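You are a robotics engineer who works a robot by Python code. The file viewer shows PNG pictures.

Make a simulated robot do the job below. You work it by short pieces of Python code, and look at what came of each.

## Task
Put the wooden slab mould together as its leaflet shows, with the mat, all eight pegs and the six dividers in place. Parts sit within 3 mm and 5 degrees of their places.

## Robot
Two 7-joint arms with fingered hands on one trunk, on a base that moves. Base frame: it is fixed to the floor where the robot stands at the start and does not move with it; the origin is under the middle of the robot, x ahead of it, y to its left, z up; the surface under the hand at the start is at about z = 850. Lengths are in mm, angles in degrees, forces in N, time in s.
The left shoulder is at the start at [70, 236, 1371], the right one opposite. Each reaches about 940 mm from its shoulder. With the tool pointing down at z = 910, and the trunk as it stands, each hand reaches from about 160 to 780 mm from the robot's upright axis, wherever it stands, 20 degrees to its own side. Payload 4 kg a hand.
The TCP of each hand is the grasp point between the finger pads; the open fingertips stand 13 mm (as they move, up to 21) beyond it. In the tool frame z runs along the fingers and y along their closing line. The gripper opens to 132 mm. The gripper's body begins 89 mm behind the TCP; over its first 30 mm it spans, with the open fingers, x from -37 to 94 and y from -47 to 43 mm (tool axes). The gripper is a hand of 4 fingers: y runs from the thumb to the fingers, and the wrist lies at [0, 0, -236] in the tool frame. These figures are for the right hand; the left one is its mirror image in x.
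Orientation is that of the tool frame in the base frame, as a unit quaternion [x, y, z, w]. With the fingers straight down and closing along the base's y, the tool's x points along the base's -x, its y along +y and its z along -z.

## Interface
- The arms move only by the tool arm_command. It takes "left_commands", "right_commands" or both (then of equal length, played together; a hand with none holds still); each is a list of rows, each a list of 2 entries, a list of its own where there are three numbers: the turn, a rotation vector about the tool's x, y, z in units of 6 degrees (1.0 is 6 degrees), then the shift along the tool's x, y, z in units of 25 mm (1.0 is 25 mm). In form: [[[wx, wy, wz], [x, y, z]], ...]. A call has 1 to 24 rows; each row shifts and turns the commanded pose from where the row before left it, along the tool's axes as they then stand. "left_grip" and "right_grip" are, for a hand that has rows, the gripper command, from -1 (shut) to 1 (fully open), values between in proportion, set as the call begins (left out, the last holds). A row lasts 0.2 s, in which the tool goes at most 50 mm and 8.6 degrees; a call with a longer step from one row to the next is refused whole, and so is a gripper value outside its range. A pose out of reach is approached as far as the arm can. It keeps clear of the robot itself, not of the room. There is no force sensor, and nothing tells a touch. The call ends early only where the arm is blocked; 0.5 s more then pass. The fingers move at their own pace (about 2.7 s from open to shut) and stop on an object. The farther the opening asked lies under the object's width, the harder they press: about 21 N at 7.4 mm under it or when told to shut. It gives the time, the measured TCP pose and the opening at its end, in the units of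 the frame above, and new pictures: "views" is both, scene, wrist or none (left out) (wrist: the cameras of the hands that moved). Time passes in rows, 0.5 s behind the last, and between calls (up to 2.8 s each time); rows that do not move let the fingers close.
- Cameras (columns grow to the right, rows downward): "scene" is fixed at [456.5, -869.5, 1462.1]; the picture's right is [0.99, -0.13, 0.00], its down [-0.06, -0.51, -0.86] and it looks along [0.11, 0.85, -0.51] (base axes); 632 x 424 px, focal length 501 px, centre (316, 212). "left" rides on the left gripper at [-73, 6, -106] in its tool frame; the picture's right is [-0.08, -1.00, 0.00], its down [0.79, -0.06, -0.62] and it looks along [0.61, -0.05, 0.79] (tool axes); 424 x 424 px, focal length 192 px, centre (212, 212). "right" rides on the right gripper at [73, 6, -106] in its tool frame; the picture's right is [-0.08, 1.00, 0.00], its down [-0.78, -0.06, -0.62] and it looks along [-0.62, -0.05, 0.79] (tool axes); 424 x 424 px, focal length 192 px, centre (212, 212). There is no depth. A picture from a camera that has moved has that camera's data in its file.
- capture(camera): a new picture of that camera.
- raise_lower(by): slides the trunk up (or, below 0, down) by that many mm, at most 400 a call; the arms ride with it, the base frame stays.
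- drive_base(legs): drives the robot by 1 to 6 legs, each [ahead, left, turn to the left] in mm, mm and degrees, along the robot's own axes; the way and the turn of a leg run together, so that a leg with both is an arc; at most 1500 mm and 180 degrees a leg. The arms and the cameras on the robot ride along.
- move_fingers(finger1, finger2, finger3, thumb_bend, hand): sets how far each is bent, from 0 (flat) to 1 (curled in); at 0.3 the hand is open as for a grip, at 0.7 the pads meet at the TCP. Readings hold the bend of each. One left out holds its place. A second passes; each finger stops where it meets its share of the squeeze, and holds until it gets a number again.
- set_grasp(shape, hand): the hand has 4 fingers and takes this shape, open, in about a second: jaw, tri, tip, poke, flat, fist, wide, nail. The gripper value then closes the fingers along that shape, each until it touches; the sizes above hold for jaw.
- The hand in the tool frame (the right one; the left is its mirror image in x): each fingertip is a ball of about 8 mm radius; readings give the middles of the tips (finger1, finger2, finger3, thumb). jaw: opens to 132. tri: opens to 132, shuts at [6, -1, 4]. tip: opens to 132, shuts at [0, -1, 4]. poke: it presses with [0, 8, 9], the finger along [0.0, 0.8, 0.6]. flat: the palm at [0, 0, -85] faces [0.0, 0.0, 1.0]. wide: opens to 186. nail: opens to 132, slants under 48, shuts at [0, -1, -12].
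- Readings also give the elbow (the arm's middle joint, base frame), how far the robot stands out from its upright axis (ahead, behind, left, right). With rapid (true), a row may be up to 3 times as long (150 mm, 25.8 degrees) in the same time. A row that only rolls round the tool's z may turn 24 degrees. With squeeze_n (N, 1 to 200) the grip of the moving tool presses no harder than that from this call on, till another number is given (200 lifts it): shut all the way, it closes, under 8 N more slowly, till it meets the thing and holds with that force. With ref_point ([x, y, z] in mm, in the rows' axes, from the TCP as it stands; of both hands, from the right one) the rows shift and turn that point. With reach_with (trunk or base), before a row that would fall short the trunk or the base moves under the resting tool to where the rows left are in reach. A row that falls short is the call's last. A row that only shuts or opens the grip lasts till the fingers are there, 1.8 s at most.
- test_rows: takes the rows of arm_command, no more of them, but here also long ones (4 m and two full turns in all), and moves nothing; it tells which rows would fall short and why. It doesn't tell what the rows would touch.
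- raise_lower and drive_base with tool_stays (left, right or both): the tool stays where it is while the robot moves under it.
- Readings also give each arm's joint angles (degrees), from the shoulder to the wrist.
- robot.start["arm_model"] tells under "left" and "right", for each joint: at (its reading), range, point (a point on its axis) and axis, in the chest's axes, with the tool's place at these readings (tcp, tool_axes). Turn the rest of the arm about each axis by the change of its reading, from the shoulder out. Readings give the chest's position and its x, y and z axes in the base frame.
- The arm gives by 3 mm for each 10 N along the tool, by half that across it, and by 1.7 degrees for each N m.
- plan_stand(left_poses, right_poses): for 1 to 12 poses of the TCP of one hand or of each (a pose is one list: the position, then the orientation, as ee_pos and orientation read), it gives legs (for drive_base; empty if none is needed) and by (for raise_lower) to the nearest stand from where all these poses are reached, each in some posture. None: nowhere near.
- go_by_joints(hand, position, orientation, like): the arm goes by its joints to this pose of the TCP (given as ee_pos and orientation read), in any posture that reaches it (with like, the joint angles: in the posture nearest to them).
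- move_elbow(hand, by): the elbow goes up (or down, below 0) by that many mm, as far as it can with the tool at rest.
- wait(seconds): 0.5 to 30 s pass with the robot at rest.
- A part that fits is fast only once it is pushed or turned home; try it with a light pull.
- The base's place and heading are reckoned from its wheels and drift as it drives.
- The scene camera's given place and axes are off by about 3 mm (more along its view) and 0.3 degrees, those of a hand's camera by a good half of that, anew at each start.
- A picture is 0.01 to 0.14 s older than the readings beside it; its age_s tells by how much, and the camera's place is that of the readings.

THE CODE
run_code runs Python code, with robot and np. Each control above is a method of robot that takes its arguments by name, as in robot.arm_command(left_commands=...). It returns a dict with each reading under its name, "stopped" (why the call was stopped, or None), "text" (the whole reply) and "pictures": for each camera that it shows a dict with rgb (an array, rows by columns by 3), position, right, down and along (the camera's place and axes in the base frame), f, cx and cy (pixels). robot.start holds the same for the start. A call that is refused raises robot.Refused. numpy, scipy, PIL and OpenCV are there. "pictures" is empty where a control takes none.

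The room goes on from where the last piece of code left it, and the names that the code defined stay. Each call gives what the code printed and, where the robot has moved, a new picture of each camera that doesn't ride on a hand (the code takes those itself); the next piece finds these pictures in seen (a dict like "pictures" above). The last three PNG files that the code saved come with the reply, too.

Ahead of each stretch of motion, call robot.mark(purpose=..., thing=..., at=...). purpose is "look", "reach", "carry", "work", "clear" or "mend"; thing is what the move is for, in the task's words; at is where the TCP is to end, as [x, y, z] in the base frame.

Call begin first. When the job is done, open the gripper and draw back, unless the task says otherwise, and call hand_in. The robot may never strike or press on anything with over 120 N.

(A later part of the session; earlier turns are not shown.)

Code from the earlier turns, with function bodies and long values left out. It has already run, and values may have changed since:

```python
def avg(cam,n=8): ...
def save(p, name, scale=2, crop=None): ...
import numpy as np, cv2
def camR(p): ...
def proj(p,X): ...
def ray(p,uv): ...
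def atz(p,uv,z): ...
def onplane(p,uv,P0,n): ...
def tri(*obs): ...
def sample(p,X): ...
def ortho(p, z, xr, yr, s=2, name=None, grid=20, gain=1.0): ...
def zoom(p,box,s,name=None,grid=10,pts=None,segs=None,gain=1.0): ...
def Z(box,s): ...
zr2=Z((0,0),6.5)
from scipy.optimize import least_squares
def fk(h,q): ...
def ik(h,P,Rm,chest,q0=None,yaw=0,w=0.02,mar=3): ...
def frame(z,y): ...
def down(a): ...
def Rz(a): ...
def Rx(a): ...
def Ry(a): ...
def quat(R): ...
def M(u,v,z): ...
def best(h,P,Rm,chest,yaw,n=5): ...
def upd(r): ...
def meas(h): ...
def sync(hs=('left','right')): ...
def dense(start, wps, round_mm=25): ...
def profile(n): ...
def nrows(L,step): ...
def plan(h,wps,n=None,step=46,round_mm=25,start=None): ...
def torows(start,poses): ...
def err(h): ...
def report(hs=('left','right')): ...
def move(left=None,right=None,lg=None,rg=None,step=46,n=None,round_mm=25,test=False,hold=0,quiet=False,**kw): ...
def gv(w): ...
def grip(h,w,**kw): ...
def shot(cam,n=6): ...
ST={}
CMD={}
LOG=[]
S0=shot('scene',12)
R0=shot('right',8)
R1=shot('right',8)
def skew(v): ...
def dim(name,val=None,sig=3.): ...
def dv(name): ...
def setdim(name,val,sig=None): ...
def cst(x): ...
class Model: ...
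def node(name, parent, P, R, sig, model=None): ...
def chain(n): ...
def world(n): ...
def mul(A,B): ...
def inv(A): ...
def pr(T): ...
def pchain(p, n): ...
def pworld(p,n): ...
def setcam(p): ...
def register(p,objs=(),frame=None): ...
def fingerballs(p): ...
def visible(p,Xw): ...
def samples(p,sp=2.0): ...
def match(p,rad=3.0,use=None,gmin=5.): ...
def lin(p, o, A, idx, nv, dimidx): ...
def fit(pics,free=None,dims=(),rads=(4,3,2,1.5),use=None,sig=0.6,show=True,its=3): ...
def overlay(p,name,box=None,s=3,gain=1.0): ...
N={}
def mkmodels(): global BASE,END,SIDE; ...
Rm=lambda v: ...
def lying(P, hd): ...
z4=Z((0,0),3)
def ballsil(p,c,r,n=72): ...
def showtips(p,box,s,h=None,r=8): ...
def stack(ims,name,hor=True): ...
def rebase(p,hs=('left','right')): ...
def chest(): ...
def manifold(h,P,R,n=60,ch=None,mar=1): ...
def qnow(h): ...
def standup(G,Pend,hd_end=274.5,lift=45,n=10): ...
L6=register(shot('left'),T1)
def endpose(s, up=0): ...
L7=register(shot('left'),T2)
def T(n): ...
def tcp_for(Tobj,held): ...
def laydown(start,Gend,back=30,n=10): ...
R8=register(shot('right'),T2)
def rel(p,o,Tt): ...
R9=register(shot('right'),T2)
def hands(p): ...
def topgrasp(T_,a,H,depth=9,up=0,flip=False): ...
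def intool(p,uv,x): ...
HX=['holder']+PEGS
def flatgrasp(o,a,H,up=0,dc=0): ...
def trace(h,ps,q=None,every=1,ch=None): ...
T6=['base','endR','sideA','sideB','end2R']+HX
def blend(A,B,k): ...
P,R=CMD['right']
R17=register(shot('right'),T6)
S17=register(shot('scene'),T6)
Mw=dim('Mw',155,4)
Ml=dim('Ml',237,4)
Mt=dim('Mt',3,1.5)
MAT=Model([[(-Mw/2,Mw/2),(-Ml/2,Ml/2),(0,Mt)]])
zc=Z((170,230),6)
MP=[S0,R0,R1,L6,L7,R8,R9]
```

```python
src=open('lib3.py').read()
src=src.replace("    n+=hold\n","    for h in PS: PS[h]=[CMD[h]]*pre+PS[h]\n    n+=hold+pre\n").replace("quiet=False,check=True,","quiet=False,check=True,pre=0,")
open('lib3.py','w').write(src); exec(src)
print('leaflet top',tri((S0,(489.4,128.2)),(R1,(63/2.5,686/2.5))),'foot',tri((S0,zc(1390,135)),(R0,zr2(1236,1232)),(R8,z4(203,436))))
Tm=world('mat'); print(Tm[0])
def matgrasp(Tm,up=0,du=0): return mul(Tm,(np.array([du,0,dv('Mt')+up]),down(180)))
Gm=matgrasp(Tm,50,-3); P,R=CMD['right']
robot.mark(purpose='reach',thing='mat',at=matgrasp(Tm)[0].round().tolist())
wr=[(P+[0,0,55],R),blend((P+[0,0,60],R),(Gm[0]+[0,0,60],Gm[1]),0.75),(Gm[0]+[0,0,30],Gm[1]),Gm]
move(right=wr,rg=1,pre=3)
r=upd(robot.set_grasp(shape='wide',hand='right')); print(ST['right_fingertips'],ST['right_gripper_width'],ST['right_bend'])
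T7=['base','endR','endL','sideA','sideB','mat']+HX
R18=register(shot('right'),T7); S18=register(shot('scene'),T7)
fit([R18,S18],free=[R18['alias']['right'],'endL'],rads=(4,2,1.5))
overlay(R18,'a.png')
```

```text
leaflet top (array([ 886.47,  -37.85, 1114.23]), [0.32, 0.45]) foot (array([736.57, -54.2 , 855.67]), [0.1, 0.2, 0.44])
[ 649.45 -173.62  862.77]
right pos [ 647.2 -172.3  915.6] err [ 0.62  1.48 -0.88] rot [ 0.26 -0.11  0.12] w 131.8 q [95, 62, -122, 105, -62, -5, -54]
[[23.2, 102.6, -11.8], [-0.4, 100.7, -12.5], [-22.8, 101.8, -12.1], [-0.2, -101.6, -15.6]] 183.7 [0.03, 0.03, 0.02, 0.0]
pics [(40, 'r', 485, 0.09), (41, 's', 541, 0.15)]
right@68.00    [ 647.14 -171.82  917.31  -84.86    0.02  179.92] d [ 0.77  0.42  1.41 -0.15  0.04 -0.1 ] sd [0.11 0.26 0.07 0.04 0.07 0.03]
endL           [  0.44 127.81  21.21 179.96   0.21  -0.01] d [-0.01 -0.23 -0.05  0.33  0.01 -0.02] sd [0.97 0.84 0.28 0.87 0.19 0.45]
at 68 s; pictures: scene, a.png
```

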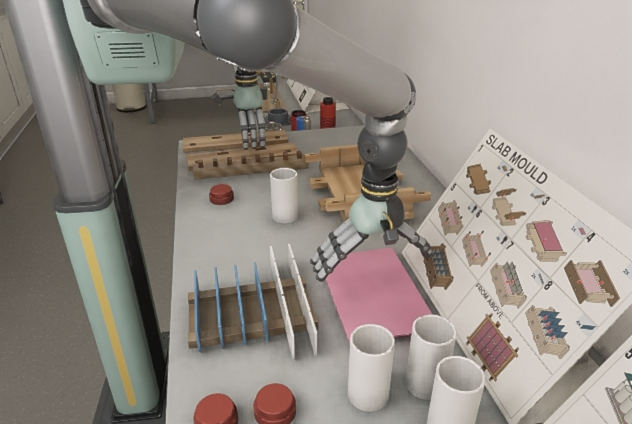

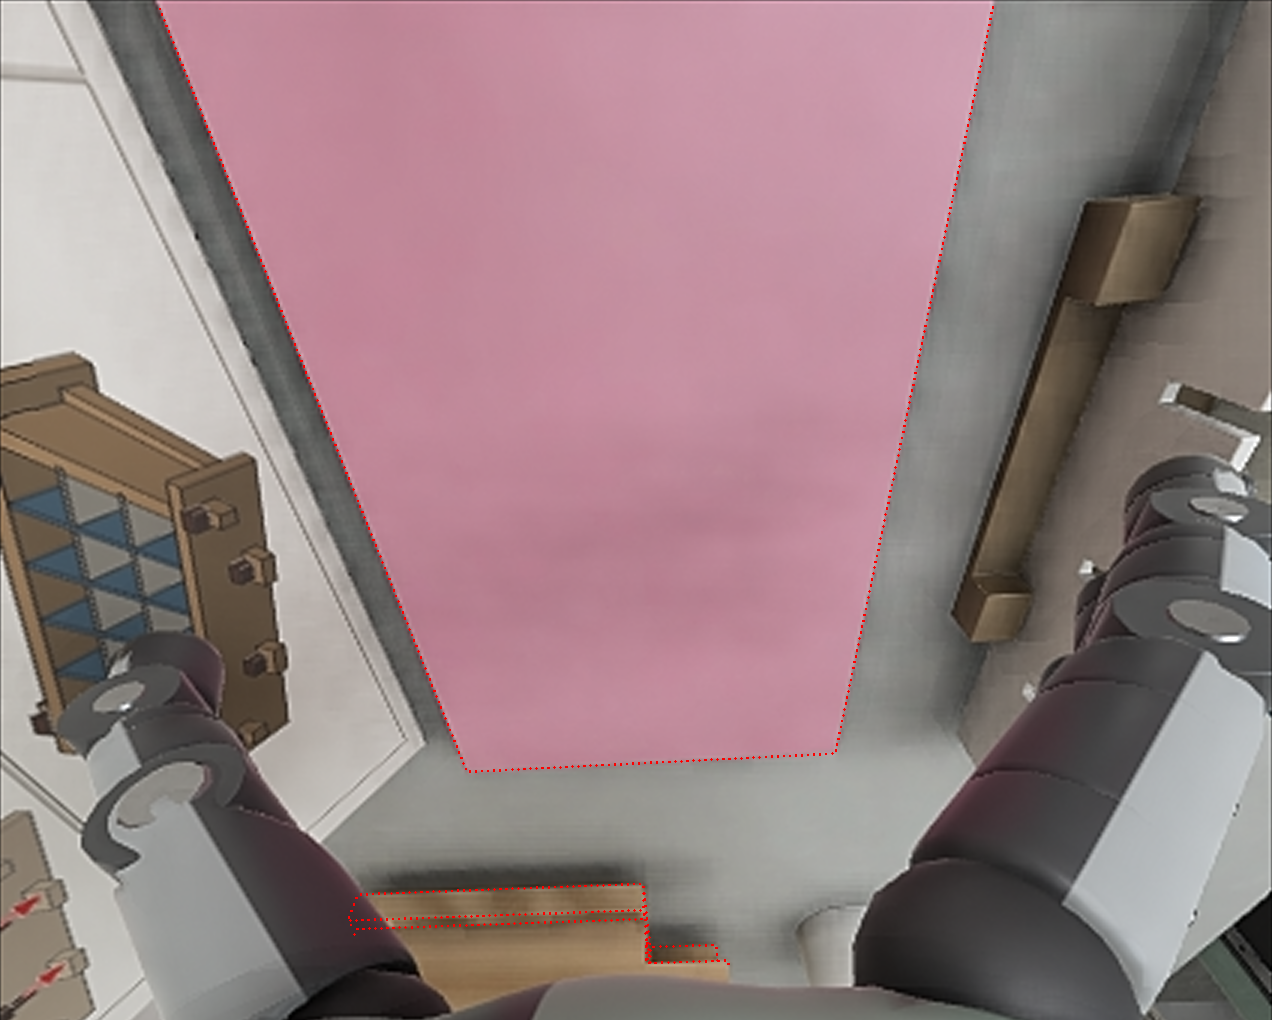

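```python
print([intool(R18,np.array(u)/3,32.3)[1:] for u in [(1222,508),(1210,622)]],[intool(R18,np.array(u)/3,10.8)[1:] for u in [(118,692),(158,790)]])
rebase(R18,['right'])
move(right=[matgrasp(Tm,12,-3)],rg=168/93-1,n=4)
print(ST['right_fingertips'],ST['right_bend'])
R19=register(shot('right'),T7)
fit([R19],free=[R19['alias']['right']],rads=(4,2,1.5))
print(mul(inv(Tm),pworld(R19,'right'))[0])
overlay(R19,'a.png')
```

```text
[array([ 88.24, -30.99]), array([ 67.53, -56.22])] [array([-91.77, -31.72]), array([-68.73, -54.46])]
right pos [ 648.2 -176.3  875.3] err [ 1.7  -2.45 -3.18] rot [ 0.17  0.13 -0.21] w 166.7 q [89, 60, -123, 101, -56, -6, -56]
[[23.1, 92.6, -6.5], [0.8, 92.8, -6.7], [-23.1, 92.2, -6.9], [-0.5, -93.0, -7.9]] [0.13, 0.12, 0.13, 0.0]
pics [(42, 'r', 355, 0.06)]
right@69.30    [ 647.75 -176.19  876.19  -85.32    0.09  179.77] d [-0.5   0.3   0.99 -0.04  0.04 -0.13] sd [0.1  0.28 0.05 0.04 0.09 0.03]
[-1.95 -2.43 13.41]
at 69 s; pictures: scene, a.png
```

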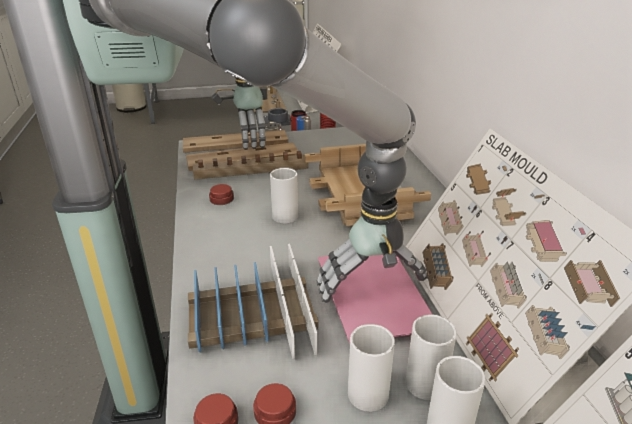

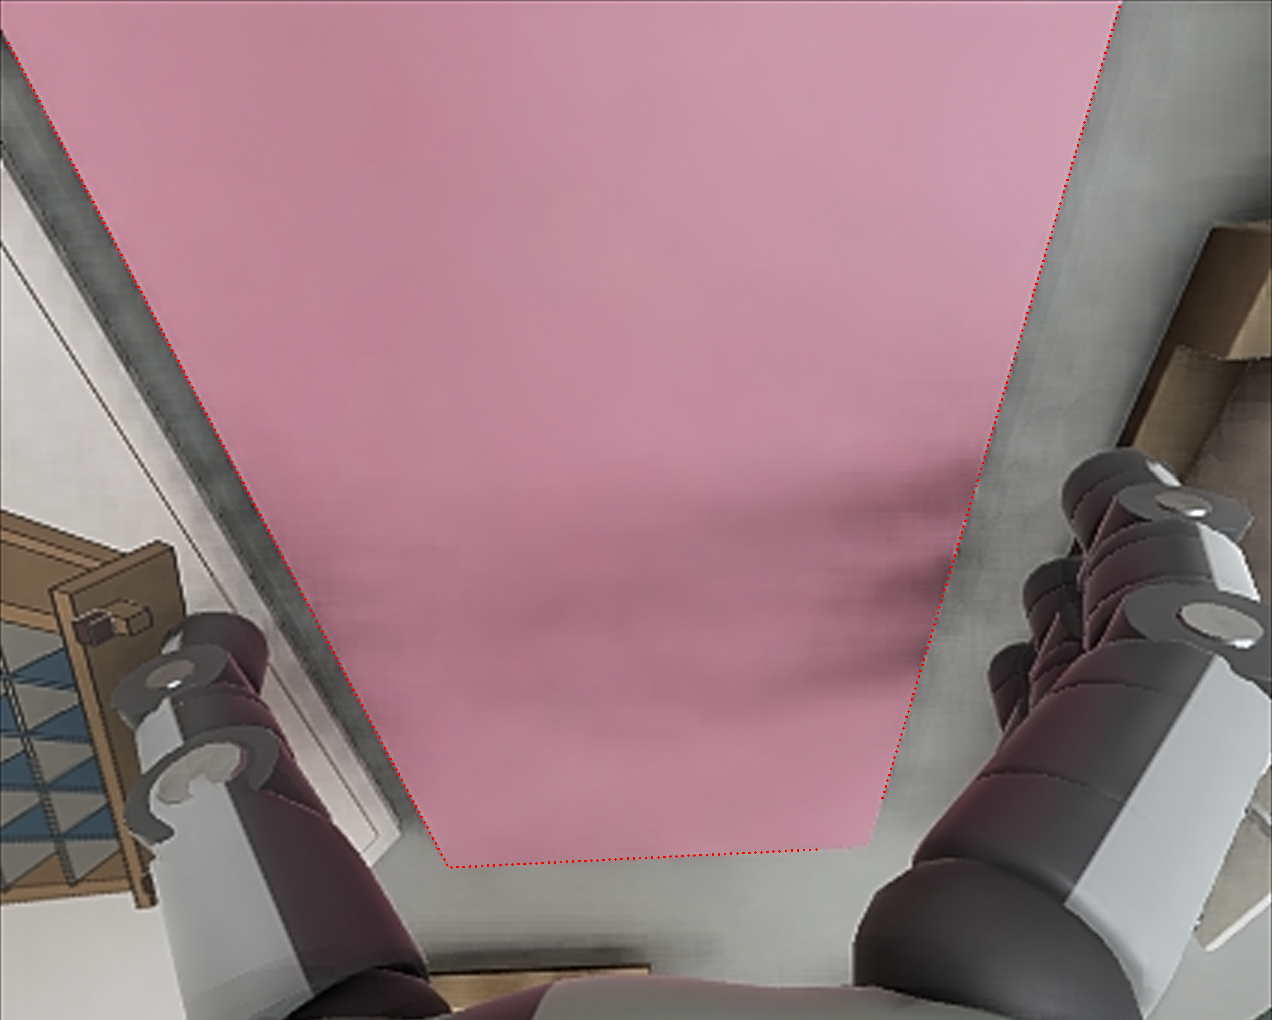

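```python
def softbase(p,h,k=0.5): CMD[h]=blend(CMD[h],pworld(p,h),k)
softbase(R19,'right')
move(right=[matgrasp(Tm,-3.4,-2.5)],n=3)
r=upd(robot.arm_command(right_commands=[[[0,0,0],[0,0,0]]],right_grip=135/93-1)); report(['right']); print(ST['right_fingertips'],ST['right_bend'])
R20=register(shot('right'),T7)
fit([R20],free=[R20['alias']['right']],rads=(4,2,1.5),use=['base','endR'],show=False)
robot.mark(purpose='carry',thing='mat',at=[706,201,878])
P,R=CMD['right']; move(right=[(P+[0,0,8],R)],n=2); print(ST['right_fingertips'])
node('matR','right',*mul(inv(matgrasp(Tm,-3.4,-1)),Tm),[3,3,3,4,4,4],MAT)
T8=['base','endR','endL','sideA','sideB','matR']+HX
R21=register(shot('right'),T8); S21=register(shot('scene'),T8)
fit([R21,S21],free=['matR',R21['alias']['right']],rads=(6,4,3,2,1.5))
print(pr(pworld(R21,'matR')))
stack([overlay(R21,None,None,2.3),overlay(S21,None,(295,195,445,350),5)],'a.png')
```

```text
right pos [ 648.1 -176.1  861.9] err [ 1.14 -2.27 -1.18] rot [ 0.17  0.13 -0.21] w 165.9 q [87, 59, -123, 99, -55, -6, -56]
right pos [ 649.5 -174.7  863.5] err [ 2.54 -0.87  0.42] rot [ 0.35 -0.19 -0.21] w 153.7 q [88, 59, -123, 99, -55, -7, -56]
[[23.3, 84.7, -0.9], [-0.3, 83.4, -1.7], [-22.7, 84.6, -1.0], [0.2, -85.1, -2.1]] [0.21, 0.21, 0.21, 0.13]
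right pos [ 648.  -174.2  867.6] err [ 1.04 -0.37 -3.48] rot [ 0.26  0.05 -0.21] w 153.4 q [88, 60, -123, 100, -56, -6, -56]
[[23.3, 84.7, -0.9], [-0.3, 83.4, -1.7], [-22.7, 84.6, -1.0], [0.2, -85.1, -2.1]]
pics [(44, 'r', 283, 0.05), (45, 's', 546, 0.17)]
matR           [  -1.41    0.11    2.34  -90.35   -0.44 -179.89] d [-1.41  1.11  2.04 -0.44 -0.11 -0.34] sd [0.48 0.16 0.09 0.17 0.07 0.06]
right@72.20    [ 647.8  -174.86  868.19  -85.22    0.16  179.92] d [ 0.32  0.08  0.24 -0.   -0.    0.01] sd [0.35 0.63 0.52 0.1  0.1  0.1 ]
[ 647.57 -173.46  865.86    5.13    0.51    0.27]
at 72 s; pictures: scene, a.png
```

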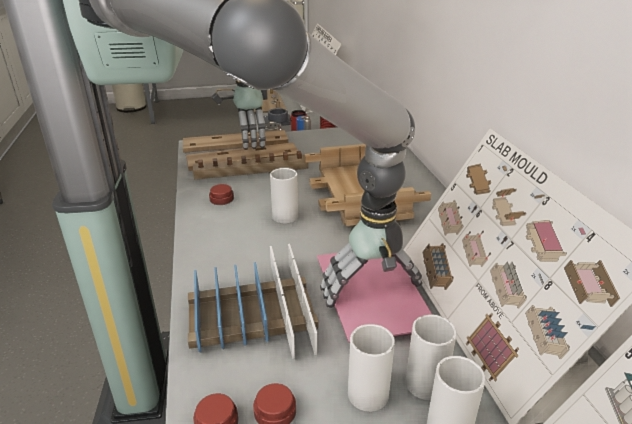

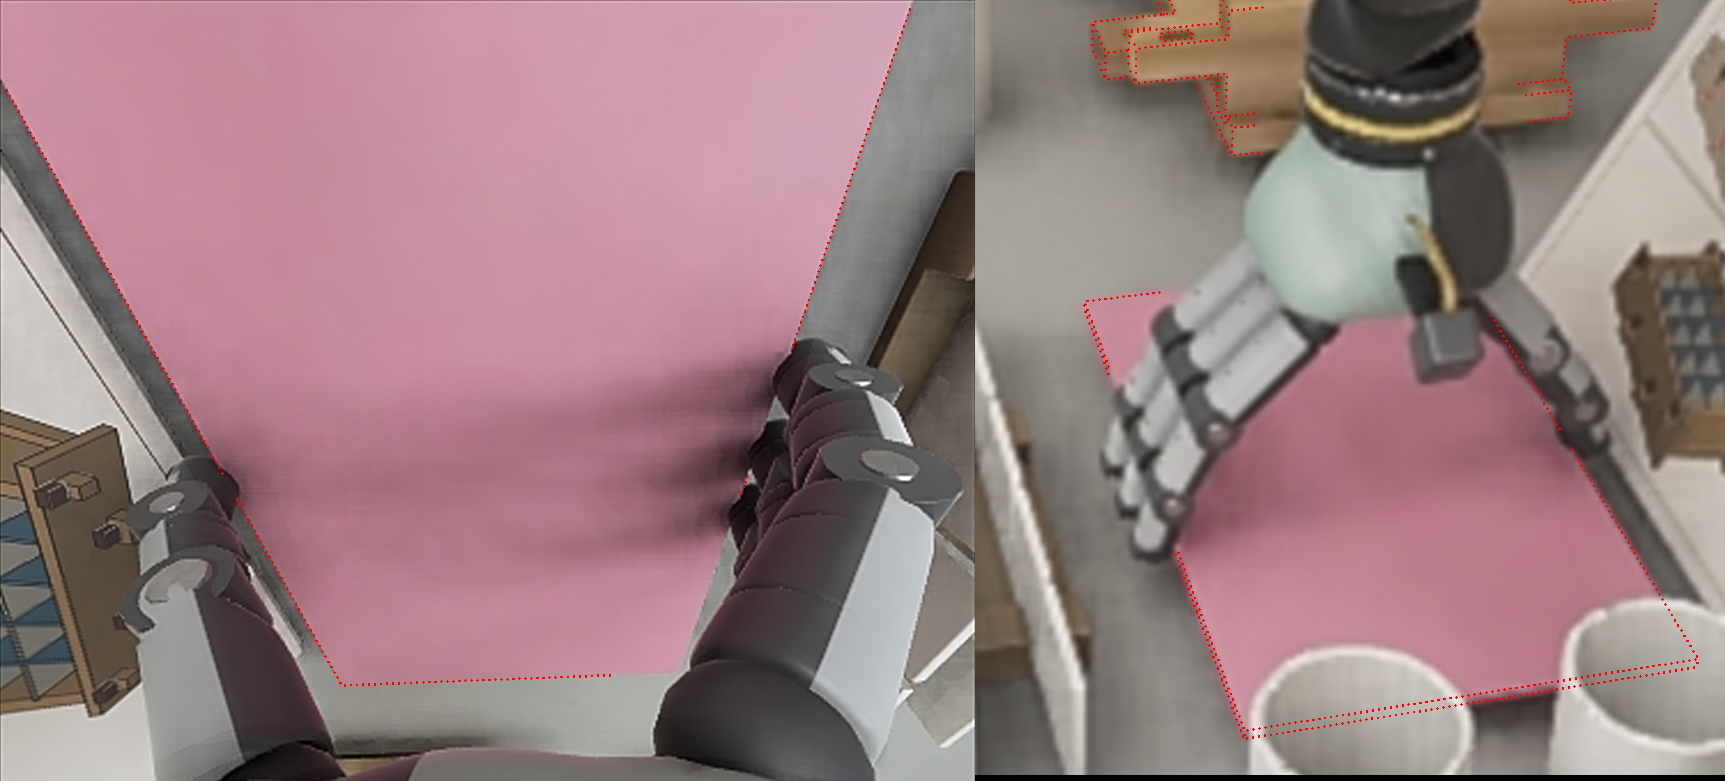

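```python
node('matR0','right',*T('matR'),[3,3,3,4,4,4],MAT); R20['objs']=['matR0']
fit([R20],free=['matR0'],rads=(4,3,2,1.5))
R21['objs']=['matR0']; fit([R21],free=['matR0'],rads=(3,2,1.5)); R21['objs']=T8
```

```text
pics [(43, 'r', 282, 0.05)]
matR0          [ -1.34   0.13   1.51 -90.36  -0.13 179.87] d [ 0.07  0.02 -0.83  0.31  0.23 -0.01] sd [0.48 0.17 0.09 0.18 0.07 0.06]
pics [(44, 'r', 284, 0.05)]
matR0          [  -1.41    0.12    2.35  -90.34   -0.42 -179.9 ] d [-0.01  0.01  0.01  0.02  0.    0.  ] sd [0.48 0.16 0.09 0.17 0.07 0.06]
at 72 s; pictures: none, as the robot has not moved
```

```python
upd(robot.wait(seconds=1.5)); print(ST['right_fingertips'],ST['right_gripper_width'])
R22=register(shot('right'),['matR0']); fit([R22],free=['matR0'],rads=(3,2,1.5))
S22=register(shot('scene'),T8); R22['objs']=T8
fit([R22,S22],free=['matR',R22['alias']['right']],rads=(3,2,1.5)); print(pr(pworld(R22,'matR')))
```

```text
[[23.3, 84.7, -0.9], [-0.3, 83.4, -1.7], [-22.7, 84.6, -1.0], [0.2, -85.1, -2.1]] 153.4
pics [(46, 'r', 284, 0.04)]
matR0          [  -1.42    0.13    2.36  -90.35   -0.42 -179.89] d [-0.01  0.03  0.02  0.01 -0.   -0.  ] sd [0.48 0.17 0.09 0.18 0.07 0.06]
pics [(46, 'r', 284, 0.05), (47, 's', 546, 0.16)]
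matR           [  -1.42    0.1     2.35  -90.35   -0.46 -179.89] d [-1.42  1.1   2.04 -0.46 -0.11 -0.35] sd [0.48 0.16 0.09 0.17 0.07 0.06]
right@73.70    [ 648.21 -174.67  868.27  -85.21    0.16  179.91] d [ 0.41  0.24  0.53  0.   -0.    0.02] sd [0.35 0.63 0.52 0.1  0.1  0.1 ]
[ 647.98 -173.25  865.93    5.14    0.55    0.27]
at 74 s; pictures: scene
```

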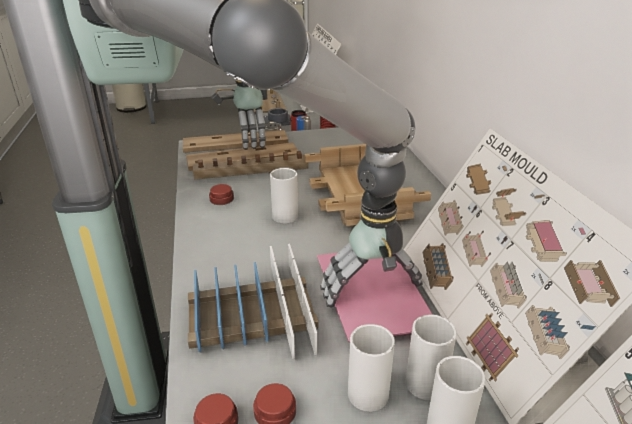

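```python
def matpose(up=0,tilt=0,dv_=0,du=0): return mul(world('base'),(np.array([du,dv_,dv('zt')+up]),Rx(-tilt)))
softbase(R22,'right')
P,R=CMD['right']; Ga=tcp_for(matpose(73,8),'matR')
wr=[(P+[0,0,92],R),(np.array([672,10,962.]),R),(Ga[0]+[0,0,12],Ga[1]),Ga]
move(right=wr,step=36,round_mm=35)
R23=register(shot('right'),T8); S23=register(shot('scene'),T8)
fit([R23],free=[R23['alias']['right']],rads=(4,2,1.5),use=['base','endR','endL']+HX+['sideA','sideB'],show=False)
fit([R23,S23],free=['matR',R23['alias']['right']],rads=(3,2,1.5))
print('rel',rel(R23,'matR',matpose()))
stack([overlay(R23,None,None,2.3),overlay(S23,None,(295,105,445,250),5)],'a.png')
```

```text
right pos [705.  200.5 953.7] err [-1.54  0.24  1.08] rot [-0.19  0.    0.29] w 133.6 q [96, -1, -118, 82, -71, 7, -11]
pics [(48, 'r', 78, 0.12), (49, 's', 628, 0.18)]
matR           [  2.68  -0.86   2.09 -90.74  -0.31 179.42] d [ 2.68  0.14  1.79 -0.31  0.58 -0.74] sd [2.14 2.   1.85 0.66 0.94 0.94]
right@77.70    [ 704.48  200.93  955.43  -85.65   -8.3  -179.43] d [-0.    0.64  1.06  0.07  0.   -0.01] sd [0.49 0.57 0.43 0.1  0.09 0.09]
rel [-1.05 -3.2  76.66 -8.89 -0.2   0.61]
at 78 s; pictures: scene, a.png
```

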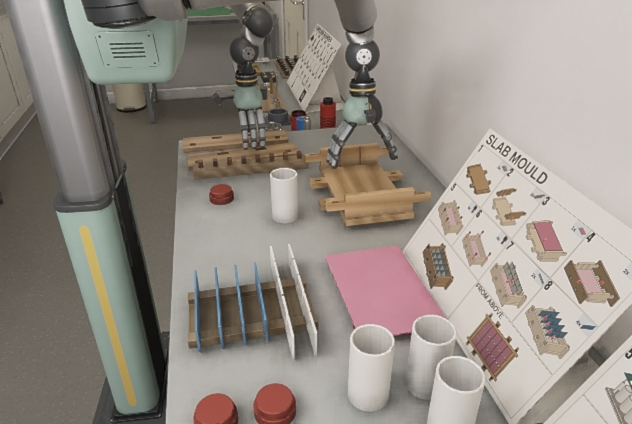

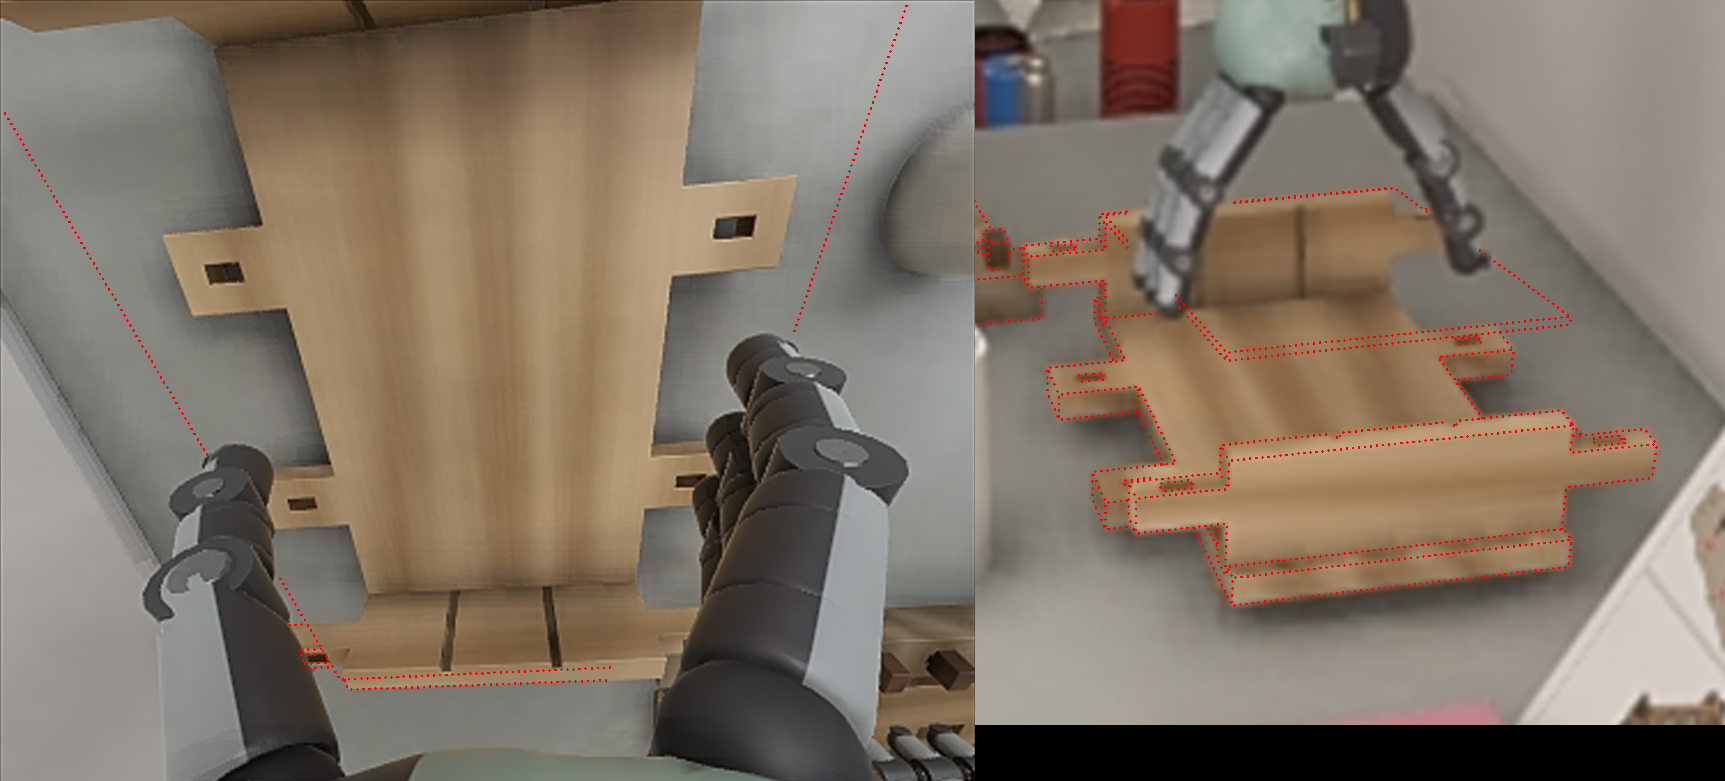

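```python
print([intool(R21,np.array(u)/2.3,32.3)[1:] for u in [(857,376),(888,461)]],[intool(R21,np.array(u)/2.3,10.8)[1:] for u in [(168,501),(177,577)]])
T7=['base','endR','endL','sideA','sideB','mat2']+HX
node('mat2','table',[665,-165,12],Rz(4),[15,15,3,3,3,8],MAT)
S23['objs']=T7; R23['objs']=T7
zoom(S23,(305,230,455,350),9,'a.png'); zoom(S0,(305,230,455,350),9,'b.png')
fit([R23],free=[R23['alias']['right'],'endR','endL'],rads=(4,2,1.5))
print([ (round(l[0]['t'],1),l[0]['right_gripper_width'],l[0]['right_ee_pos']) for l in LOG[-4:]])
```

```text
[array([ 78.71, -23.25]), array([ 64.99, -51.89])] [array([-78.48, -22.13]), array([-61.37, -47.86])]
pics [(48, 'r', 882, 0.13)]
right@77.70    [ 704.03  200.43  955.49  -85.67   -8.36 -179.49] d [-0.45  0.14  1.13  0.01  0.05 -0.04] sd [0.13 0.09 0.07 0.05 0.06 0.02]
endR           [  -0.44 -127.9    20.94   -0.16    0.03   -0.13] d [ 0.03 -0.18 -0.03 -0.08  0.03 -0.08] sd [0.22 0.37 0.28 0.63 0.18 0.18]
endL           [ -0.01 128.19  21.18 179.87   0.13  -1.23] d [-0.47  0.15 -0.08  1.55  0.08 -0.11] sd [0.16 0.4  0.24 0.38 0.15 0.2 ]
[(69.3, 166.7, [648.2, -176.3, 875.3]), (70.2, 165.9, [648.1, -176.1, 861.9]), (72.2, 153.4, [648.0, -174.2, 867.6]), (77.7, 133.6, [705.0, 200.5, 953.7])]
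at 78 s; pictures: a.png, b.png
```

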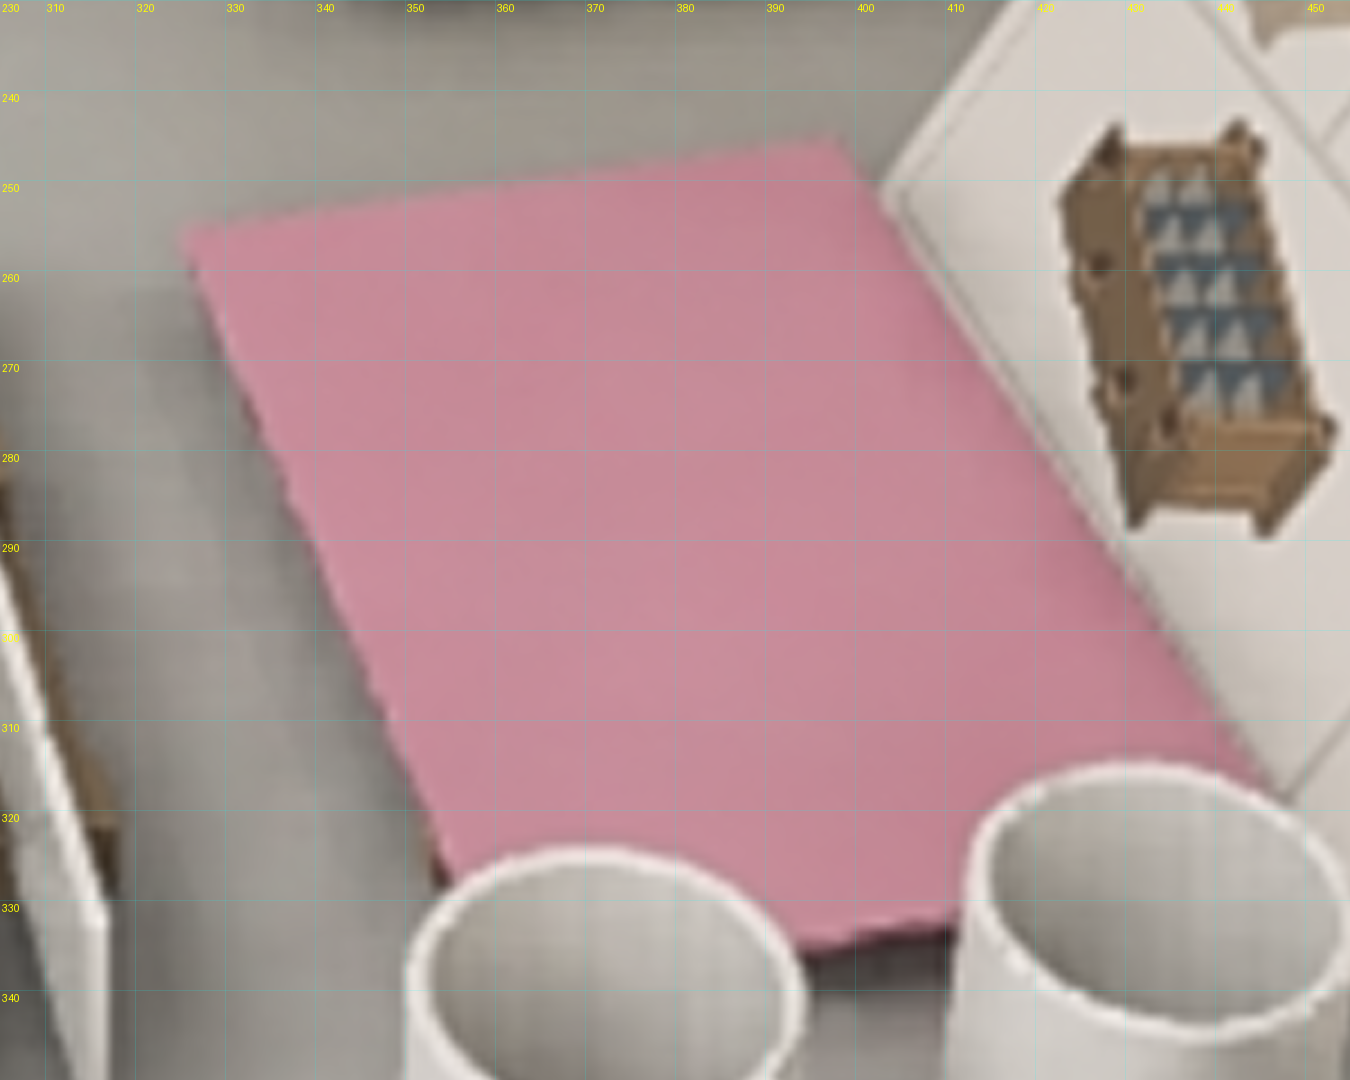

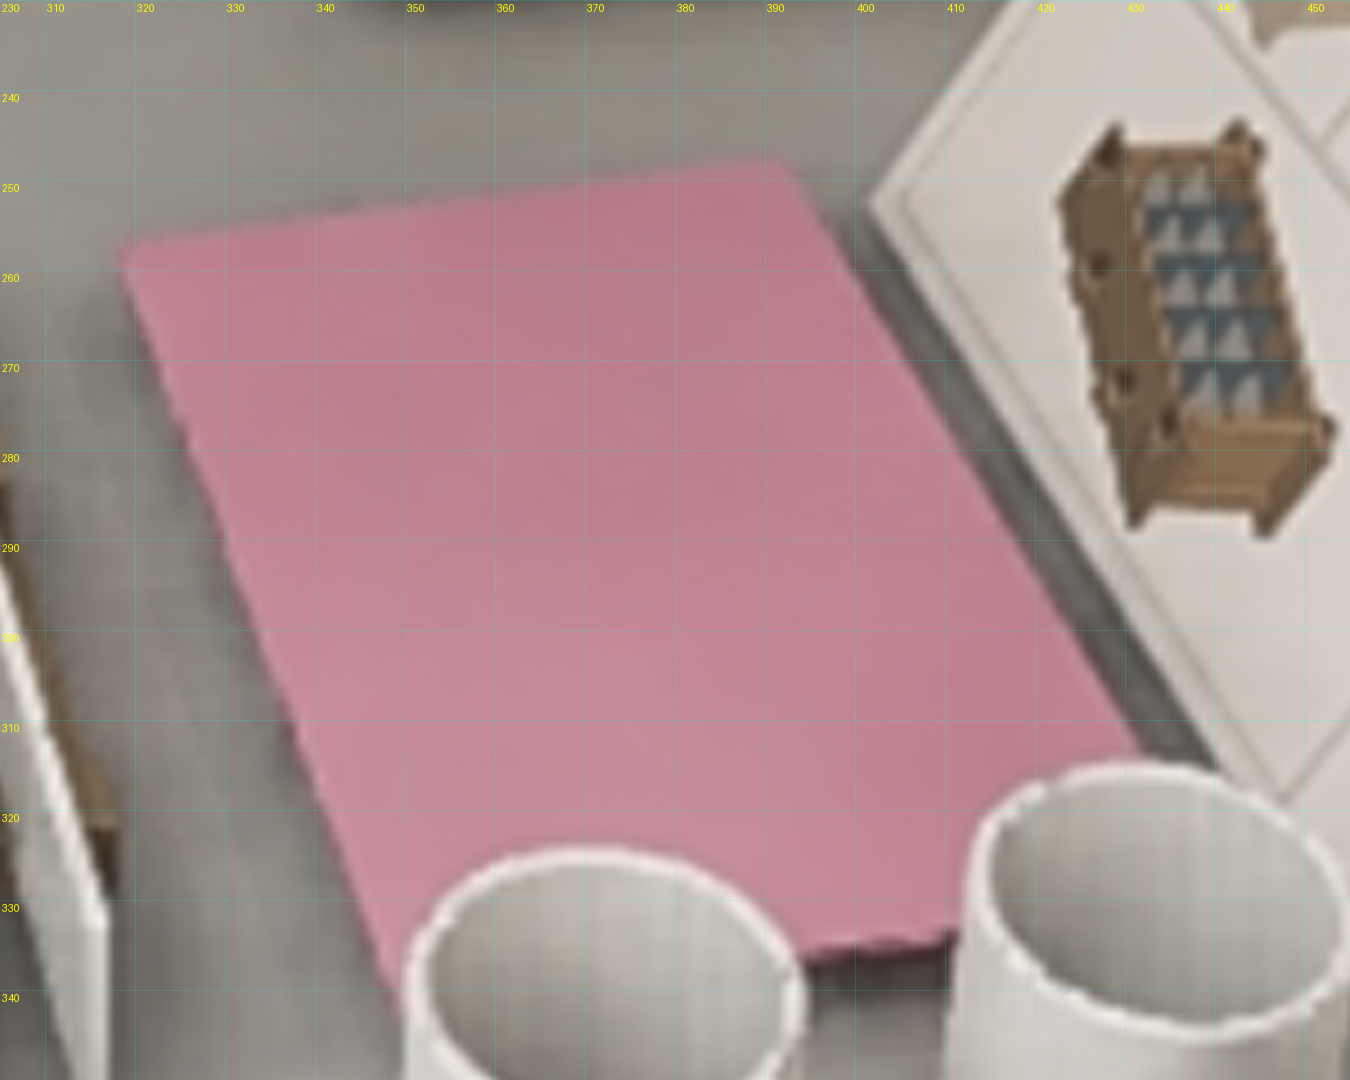

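```python
z6=Z((305,230),9)
S23['pts']=[('mat2',(-Mw/2,Ml/2,Mt),z6(181,232)),('mat2',(Mw/2,Ml/2,Mt),z6(832,135))]
OCC=np.array([[509,125,z,33] for z in (875,900,925,950)]+[[x,y,z,33] for x,y in ((597,-385),(688,-378)) for z in (875,900,925,950)],float)
fit([S23],free=['mat2'],rads=(0,),show=False); S23.pop('pts')
fit([S23],free=['mat2'],rads=(3,2,1.5),use=['mat2'])
stack([zoom(p,(0,130,150,300),4,grid=10) for p in (R19,R20,R21)],'a.png')
stack([zoom(p,(305,235,445,350),4,grid=0) for p in (S18,S21,S23)],'b.png')
# hand rise from leaflet features
g0=cv2.cvtColor(R20['rgb'].astype(np.uint8),cv2.COLOR_RGB2GRAY); g1=cv2.cvtColor(R21['rgb'].astype(np.uint8),cv2.COLOR_RGB2GRAY)
mk=np.zeros_like(g0); mk[160:235,2:55]=255
p0=cv2.goodFeaturesToTrack(g0,15,0.05,4,mask=mk); p1,s_,_=cv2.calcOpticalFlowPyrLK(g0,g1,p0,None,winSize=(11,11))
nl=Rz(5)@np.array([np.cos(np.radians(30)),0,-np.sin(np.radians(30))])
X=np.array([onplane(R20,u+0.5,(736.6,-54.2,855.7),nl) for u in p0[:,0]])
def f(d):
    q=dict(R20); q['position']=R20['position']+[d[0],0,d[1]]; return (proj(q,X)-(p1[:,0]+.5)).ravel()
s_=least_squares(f,[0,0],loss='soft_l1'); print('hand moved (x,z)',s_.x,np.abs(s_.fun).mean())
```

```text
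pics [(49, 's', 76, 0.06)]
mat2           [ 665.75 -167.77   12.16    6.1     0.04   -0.6 ] d [ 0.75 -2.77  0.16 -0.6  -0.01  2.1 ] sd [2.13 7.25 2.78 2.28 1.39 1.49]
hand moved (x,z) [-0.89  4.13] 0.09196987476947527
at 78 s; pictures: a.png, b.png
```

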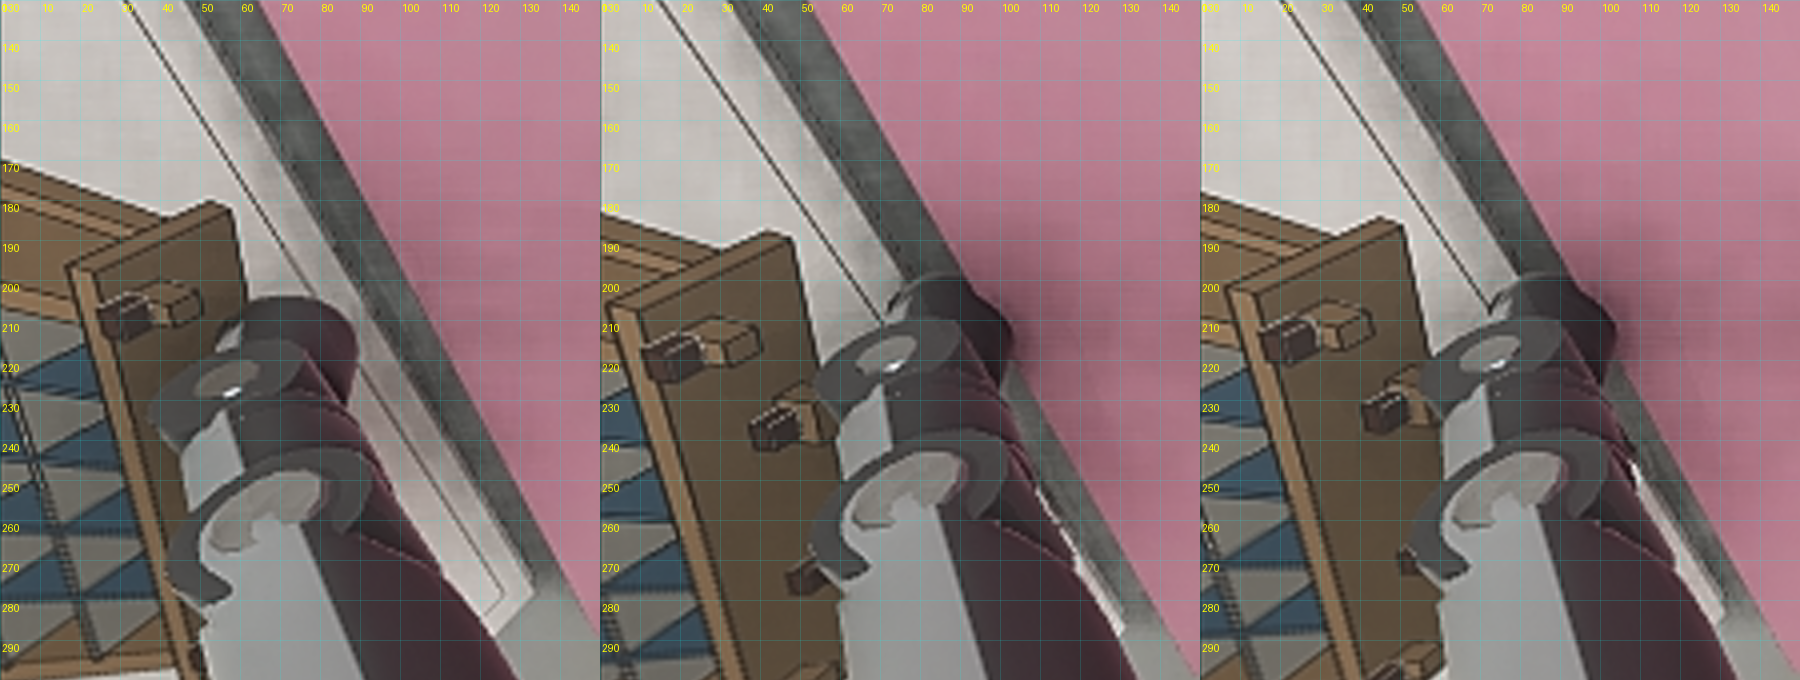

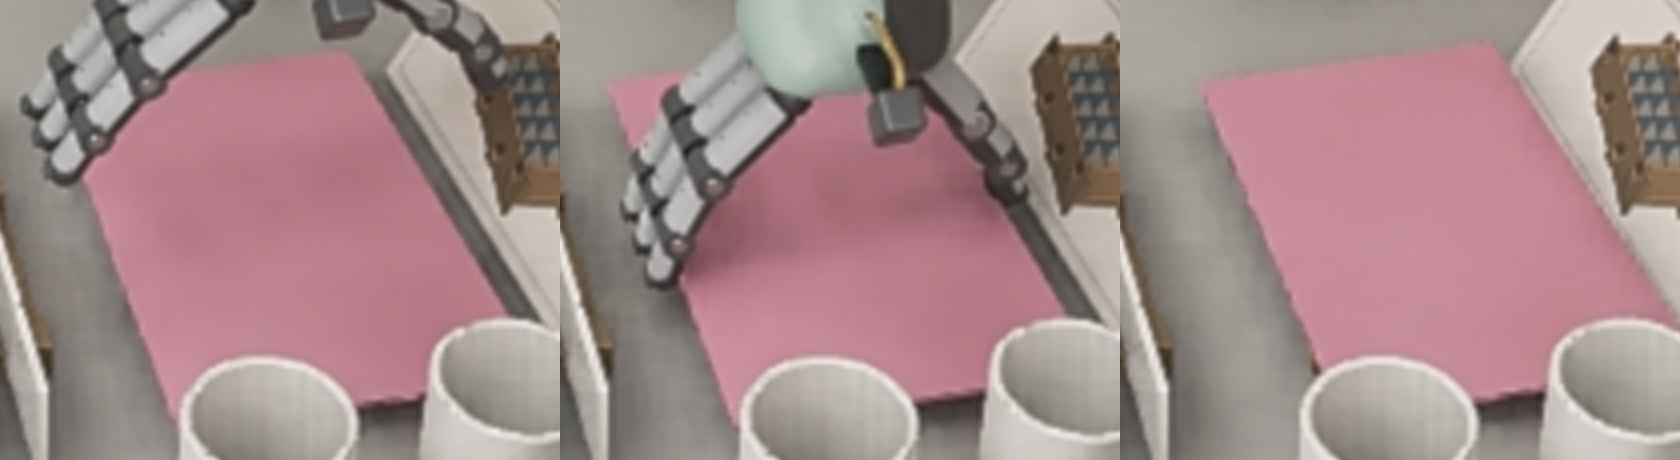

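```python
N['mat2']['P'][2]=N['mat2']['P0'][2]=11.94; N['mat2']['R']=N['mat2']['R0']=Rz(6.1); N['mat2']['sig']=np.array([10,10,.3,.2,.2,5])
fit([S23],free=['mat2'],rads=(2,1.5),use=['mat2'])
softbase(R23,'right',0.7)
Tm=world('mat2'); P,R=CMD['right']; Gd=matgrasp(Tm,28,-10)
robot.mark(purpose='mend',thing='mat',at=matgrasp(Tm,12,-10)[0].round().tolist())
move(right=[(P+[0,-10,12],R),(np.array([680,0,965.]),Gd[1]),(Gd[0]+[0,0,30],Gd[1]),Gd],rg=105/93-1,round_mm=30)
print(ST['right_fingertips'])
R24=register(shot('right'),T7); S24=register(shot('scene'),T7)
fit([R24,S24,S23],free=['mat2',R24['alias']['right']],rads=(4,3,2,1.5))
overlay(R24,'a.png')
```

```text
pics [(49, 's', 76, 0.08)]
mat2           [ 665.97 -169.02   11.94    6.34    0.04   -0.02] d [ 0.97 -4.02 -0.   -0.03  0.04  0.24] sd [0.33 0.79 0.3  0.19 0.19 0.26]
right pos [ 653.  -174.5  891.9] err [-3.05 -4.39 -2.58] rot [-0.07  0.2  -0.18] w 103.0 q [88, 60, -120, 100, -59, -6, -57]
[[22.8, 60.6, 5.7], [-0.4, 59.6, 5.4], [-23.5, 59.9, 5.1], [-0.3, -61.0, 3.5]]
pics [(50, 'r', 353, 0.11), (51, 's', 525, 0.18), (49, 's', 741, 0.19)]
mat2           [ 666.21 -172.51   12.66    5.79   -0.16    0.73] d [ 1.21 -7.51  0.72  0.75 -0.09 -0.31] sd [0.26 0.51 0.24 0.09 0.13 0.1 ]
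right@81.00    [ 652.43 -171.75  891.65  -83.84   -0.03  179.7 ] d [-0.64  2.5  -0.64  0.04  0.05  0.04] sd [0.27 0.49 0.25 0.06 0.09 0.09]
at 81 s; pictures: scene, a.png
```

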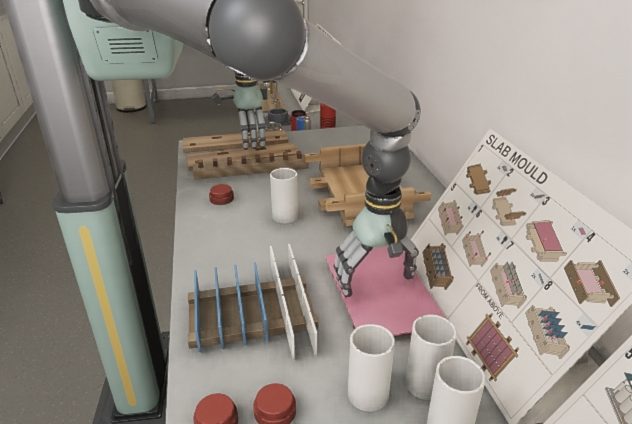

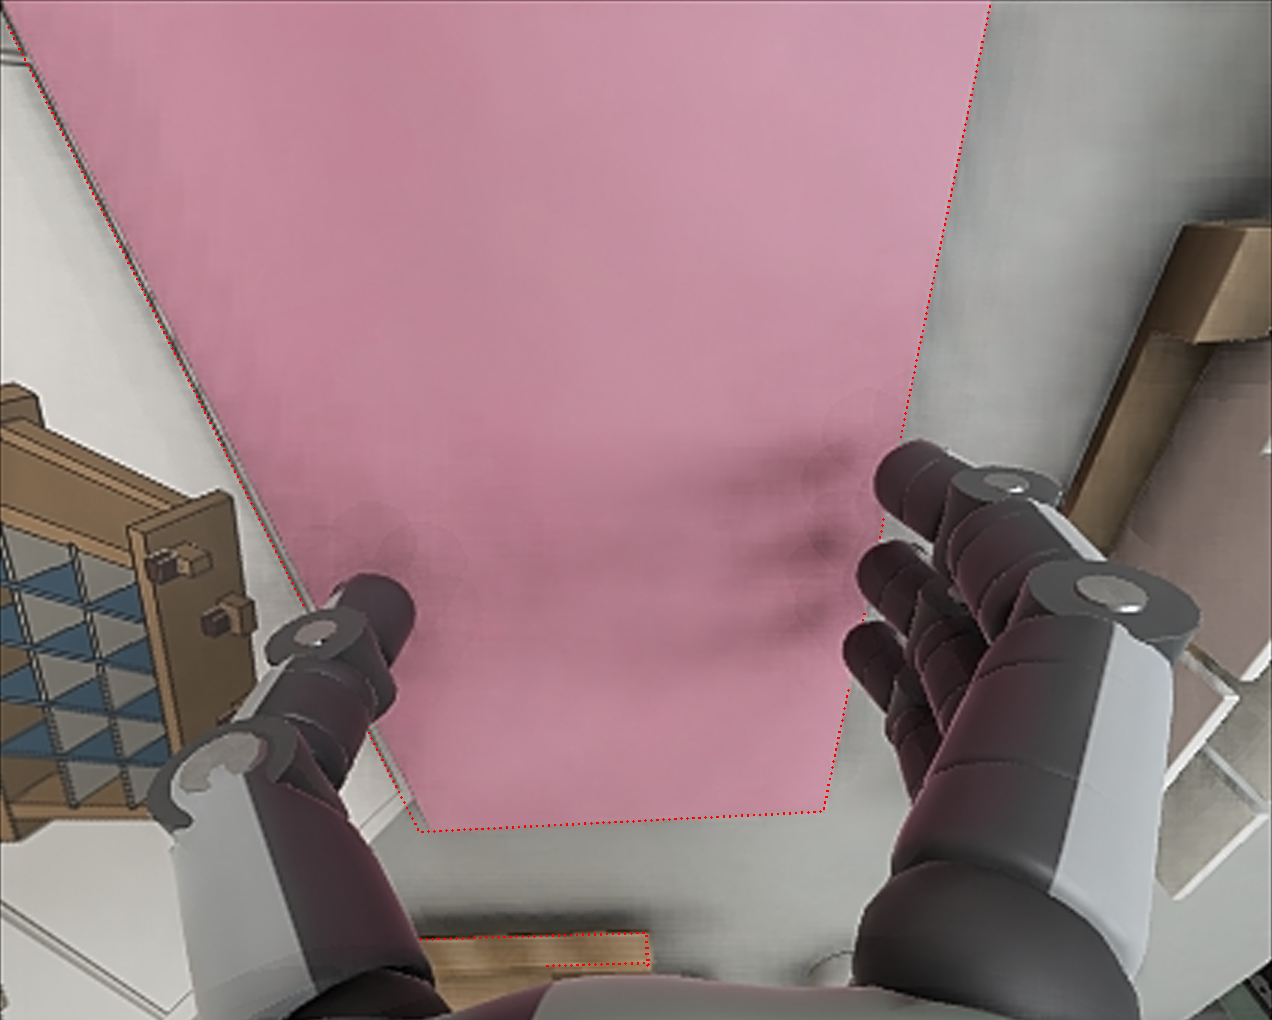

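```python
R24['pts']=[('mat2',(Mw/2,Ml/2,Mt),z4(430,831)),('mat2',(-Mw/2,Ml/2,Mt),z4(823,811))]
kk=R24['alias']['right']; N[kk]['P']=N[kk]['P0'].copy(); N[kk]['R']=N[kk]['R0'].copy(); N['mat2']['P']=np.array([666,-169,11.94]); N['mat2']['R']=Rz(6.3)
fit([R24],free=['mat2',kk],rads=(0,),show=False)
fit([R24,S24,S23],free=['mat2',kk],rads=(1.2,1.2))
softbase(R24,'right',0.7); Tm=world('mat2')
robot.mark(purpose='mend',thing='mat',at=matgrasp(Tm,11,-18)[0].round().tolist())
move(right=[matgrasp(Tm,17,0),matgrasp(Tm,11,0)],n=3,round_mm=3)
move(right=[matgrasp(Tm,11,-19)],n=5)
print(ST['right_fingertips'])
node('mat3','table',Tm[0]*[1,1,0]+Tm[1]@[-17,0,11.94],Tm[1],[10,10,.3,.2,.2,5],MAT); T7=['base','endR','endL','sideA','sideB','mat3']+HX
R25=register(shot('right'),T7); S25=register(shot('scene'),T7)
stack([overlay(R25,None,None,2.3),overlay(S25,None,(295,195,445,350),5)],'a.png')
```

```text
pics [(50, 'r', 361, 0.17), (51, 's', 535, 0.16), (49, 's', 725, 0.16)]
mat2           [ 666.08 -169.03   11.96    6.21    0.09   -0.18] d [ 1.08 -4.03  0.02 -0.19  0.07  0.11] sd [0.2  0.51 0.24 0.09 0.12 0.08]
right@81.00    [ 653.58 -173.39  892.73  -83.91   -0.05  179.73] d [ 0.52  0.86  0.44  0.02  0.02 -0.03] sd [0.22 0.49 0.25 0.06 0.09 0.07]
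right pos [ 667.  -168.1  878.6] err [0.9  0.88 1.11] rot [ 0.18  0.09 -0.05] w 102.9 q [86, 57, -119, 96, -58, -5, -58]
right pos [ 652.6 -167.5  878.9] err [5.39 3.53 1.38] rot [ 0.48  0.43 -0.13] w 103.0 q [86, 59, -119, 99, -58, -6, -57]
[[23.3, 60.0, 4.8], [-0.1, 60.5, 5.3], [-22.6, 56.6, 5.6], [0.0, -62.9, 2.5]]
at 83 s; pictures: scene, a.png
```

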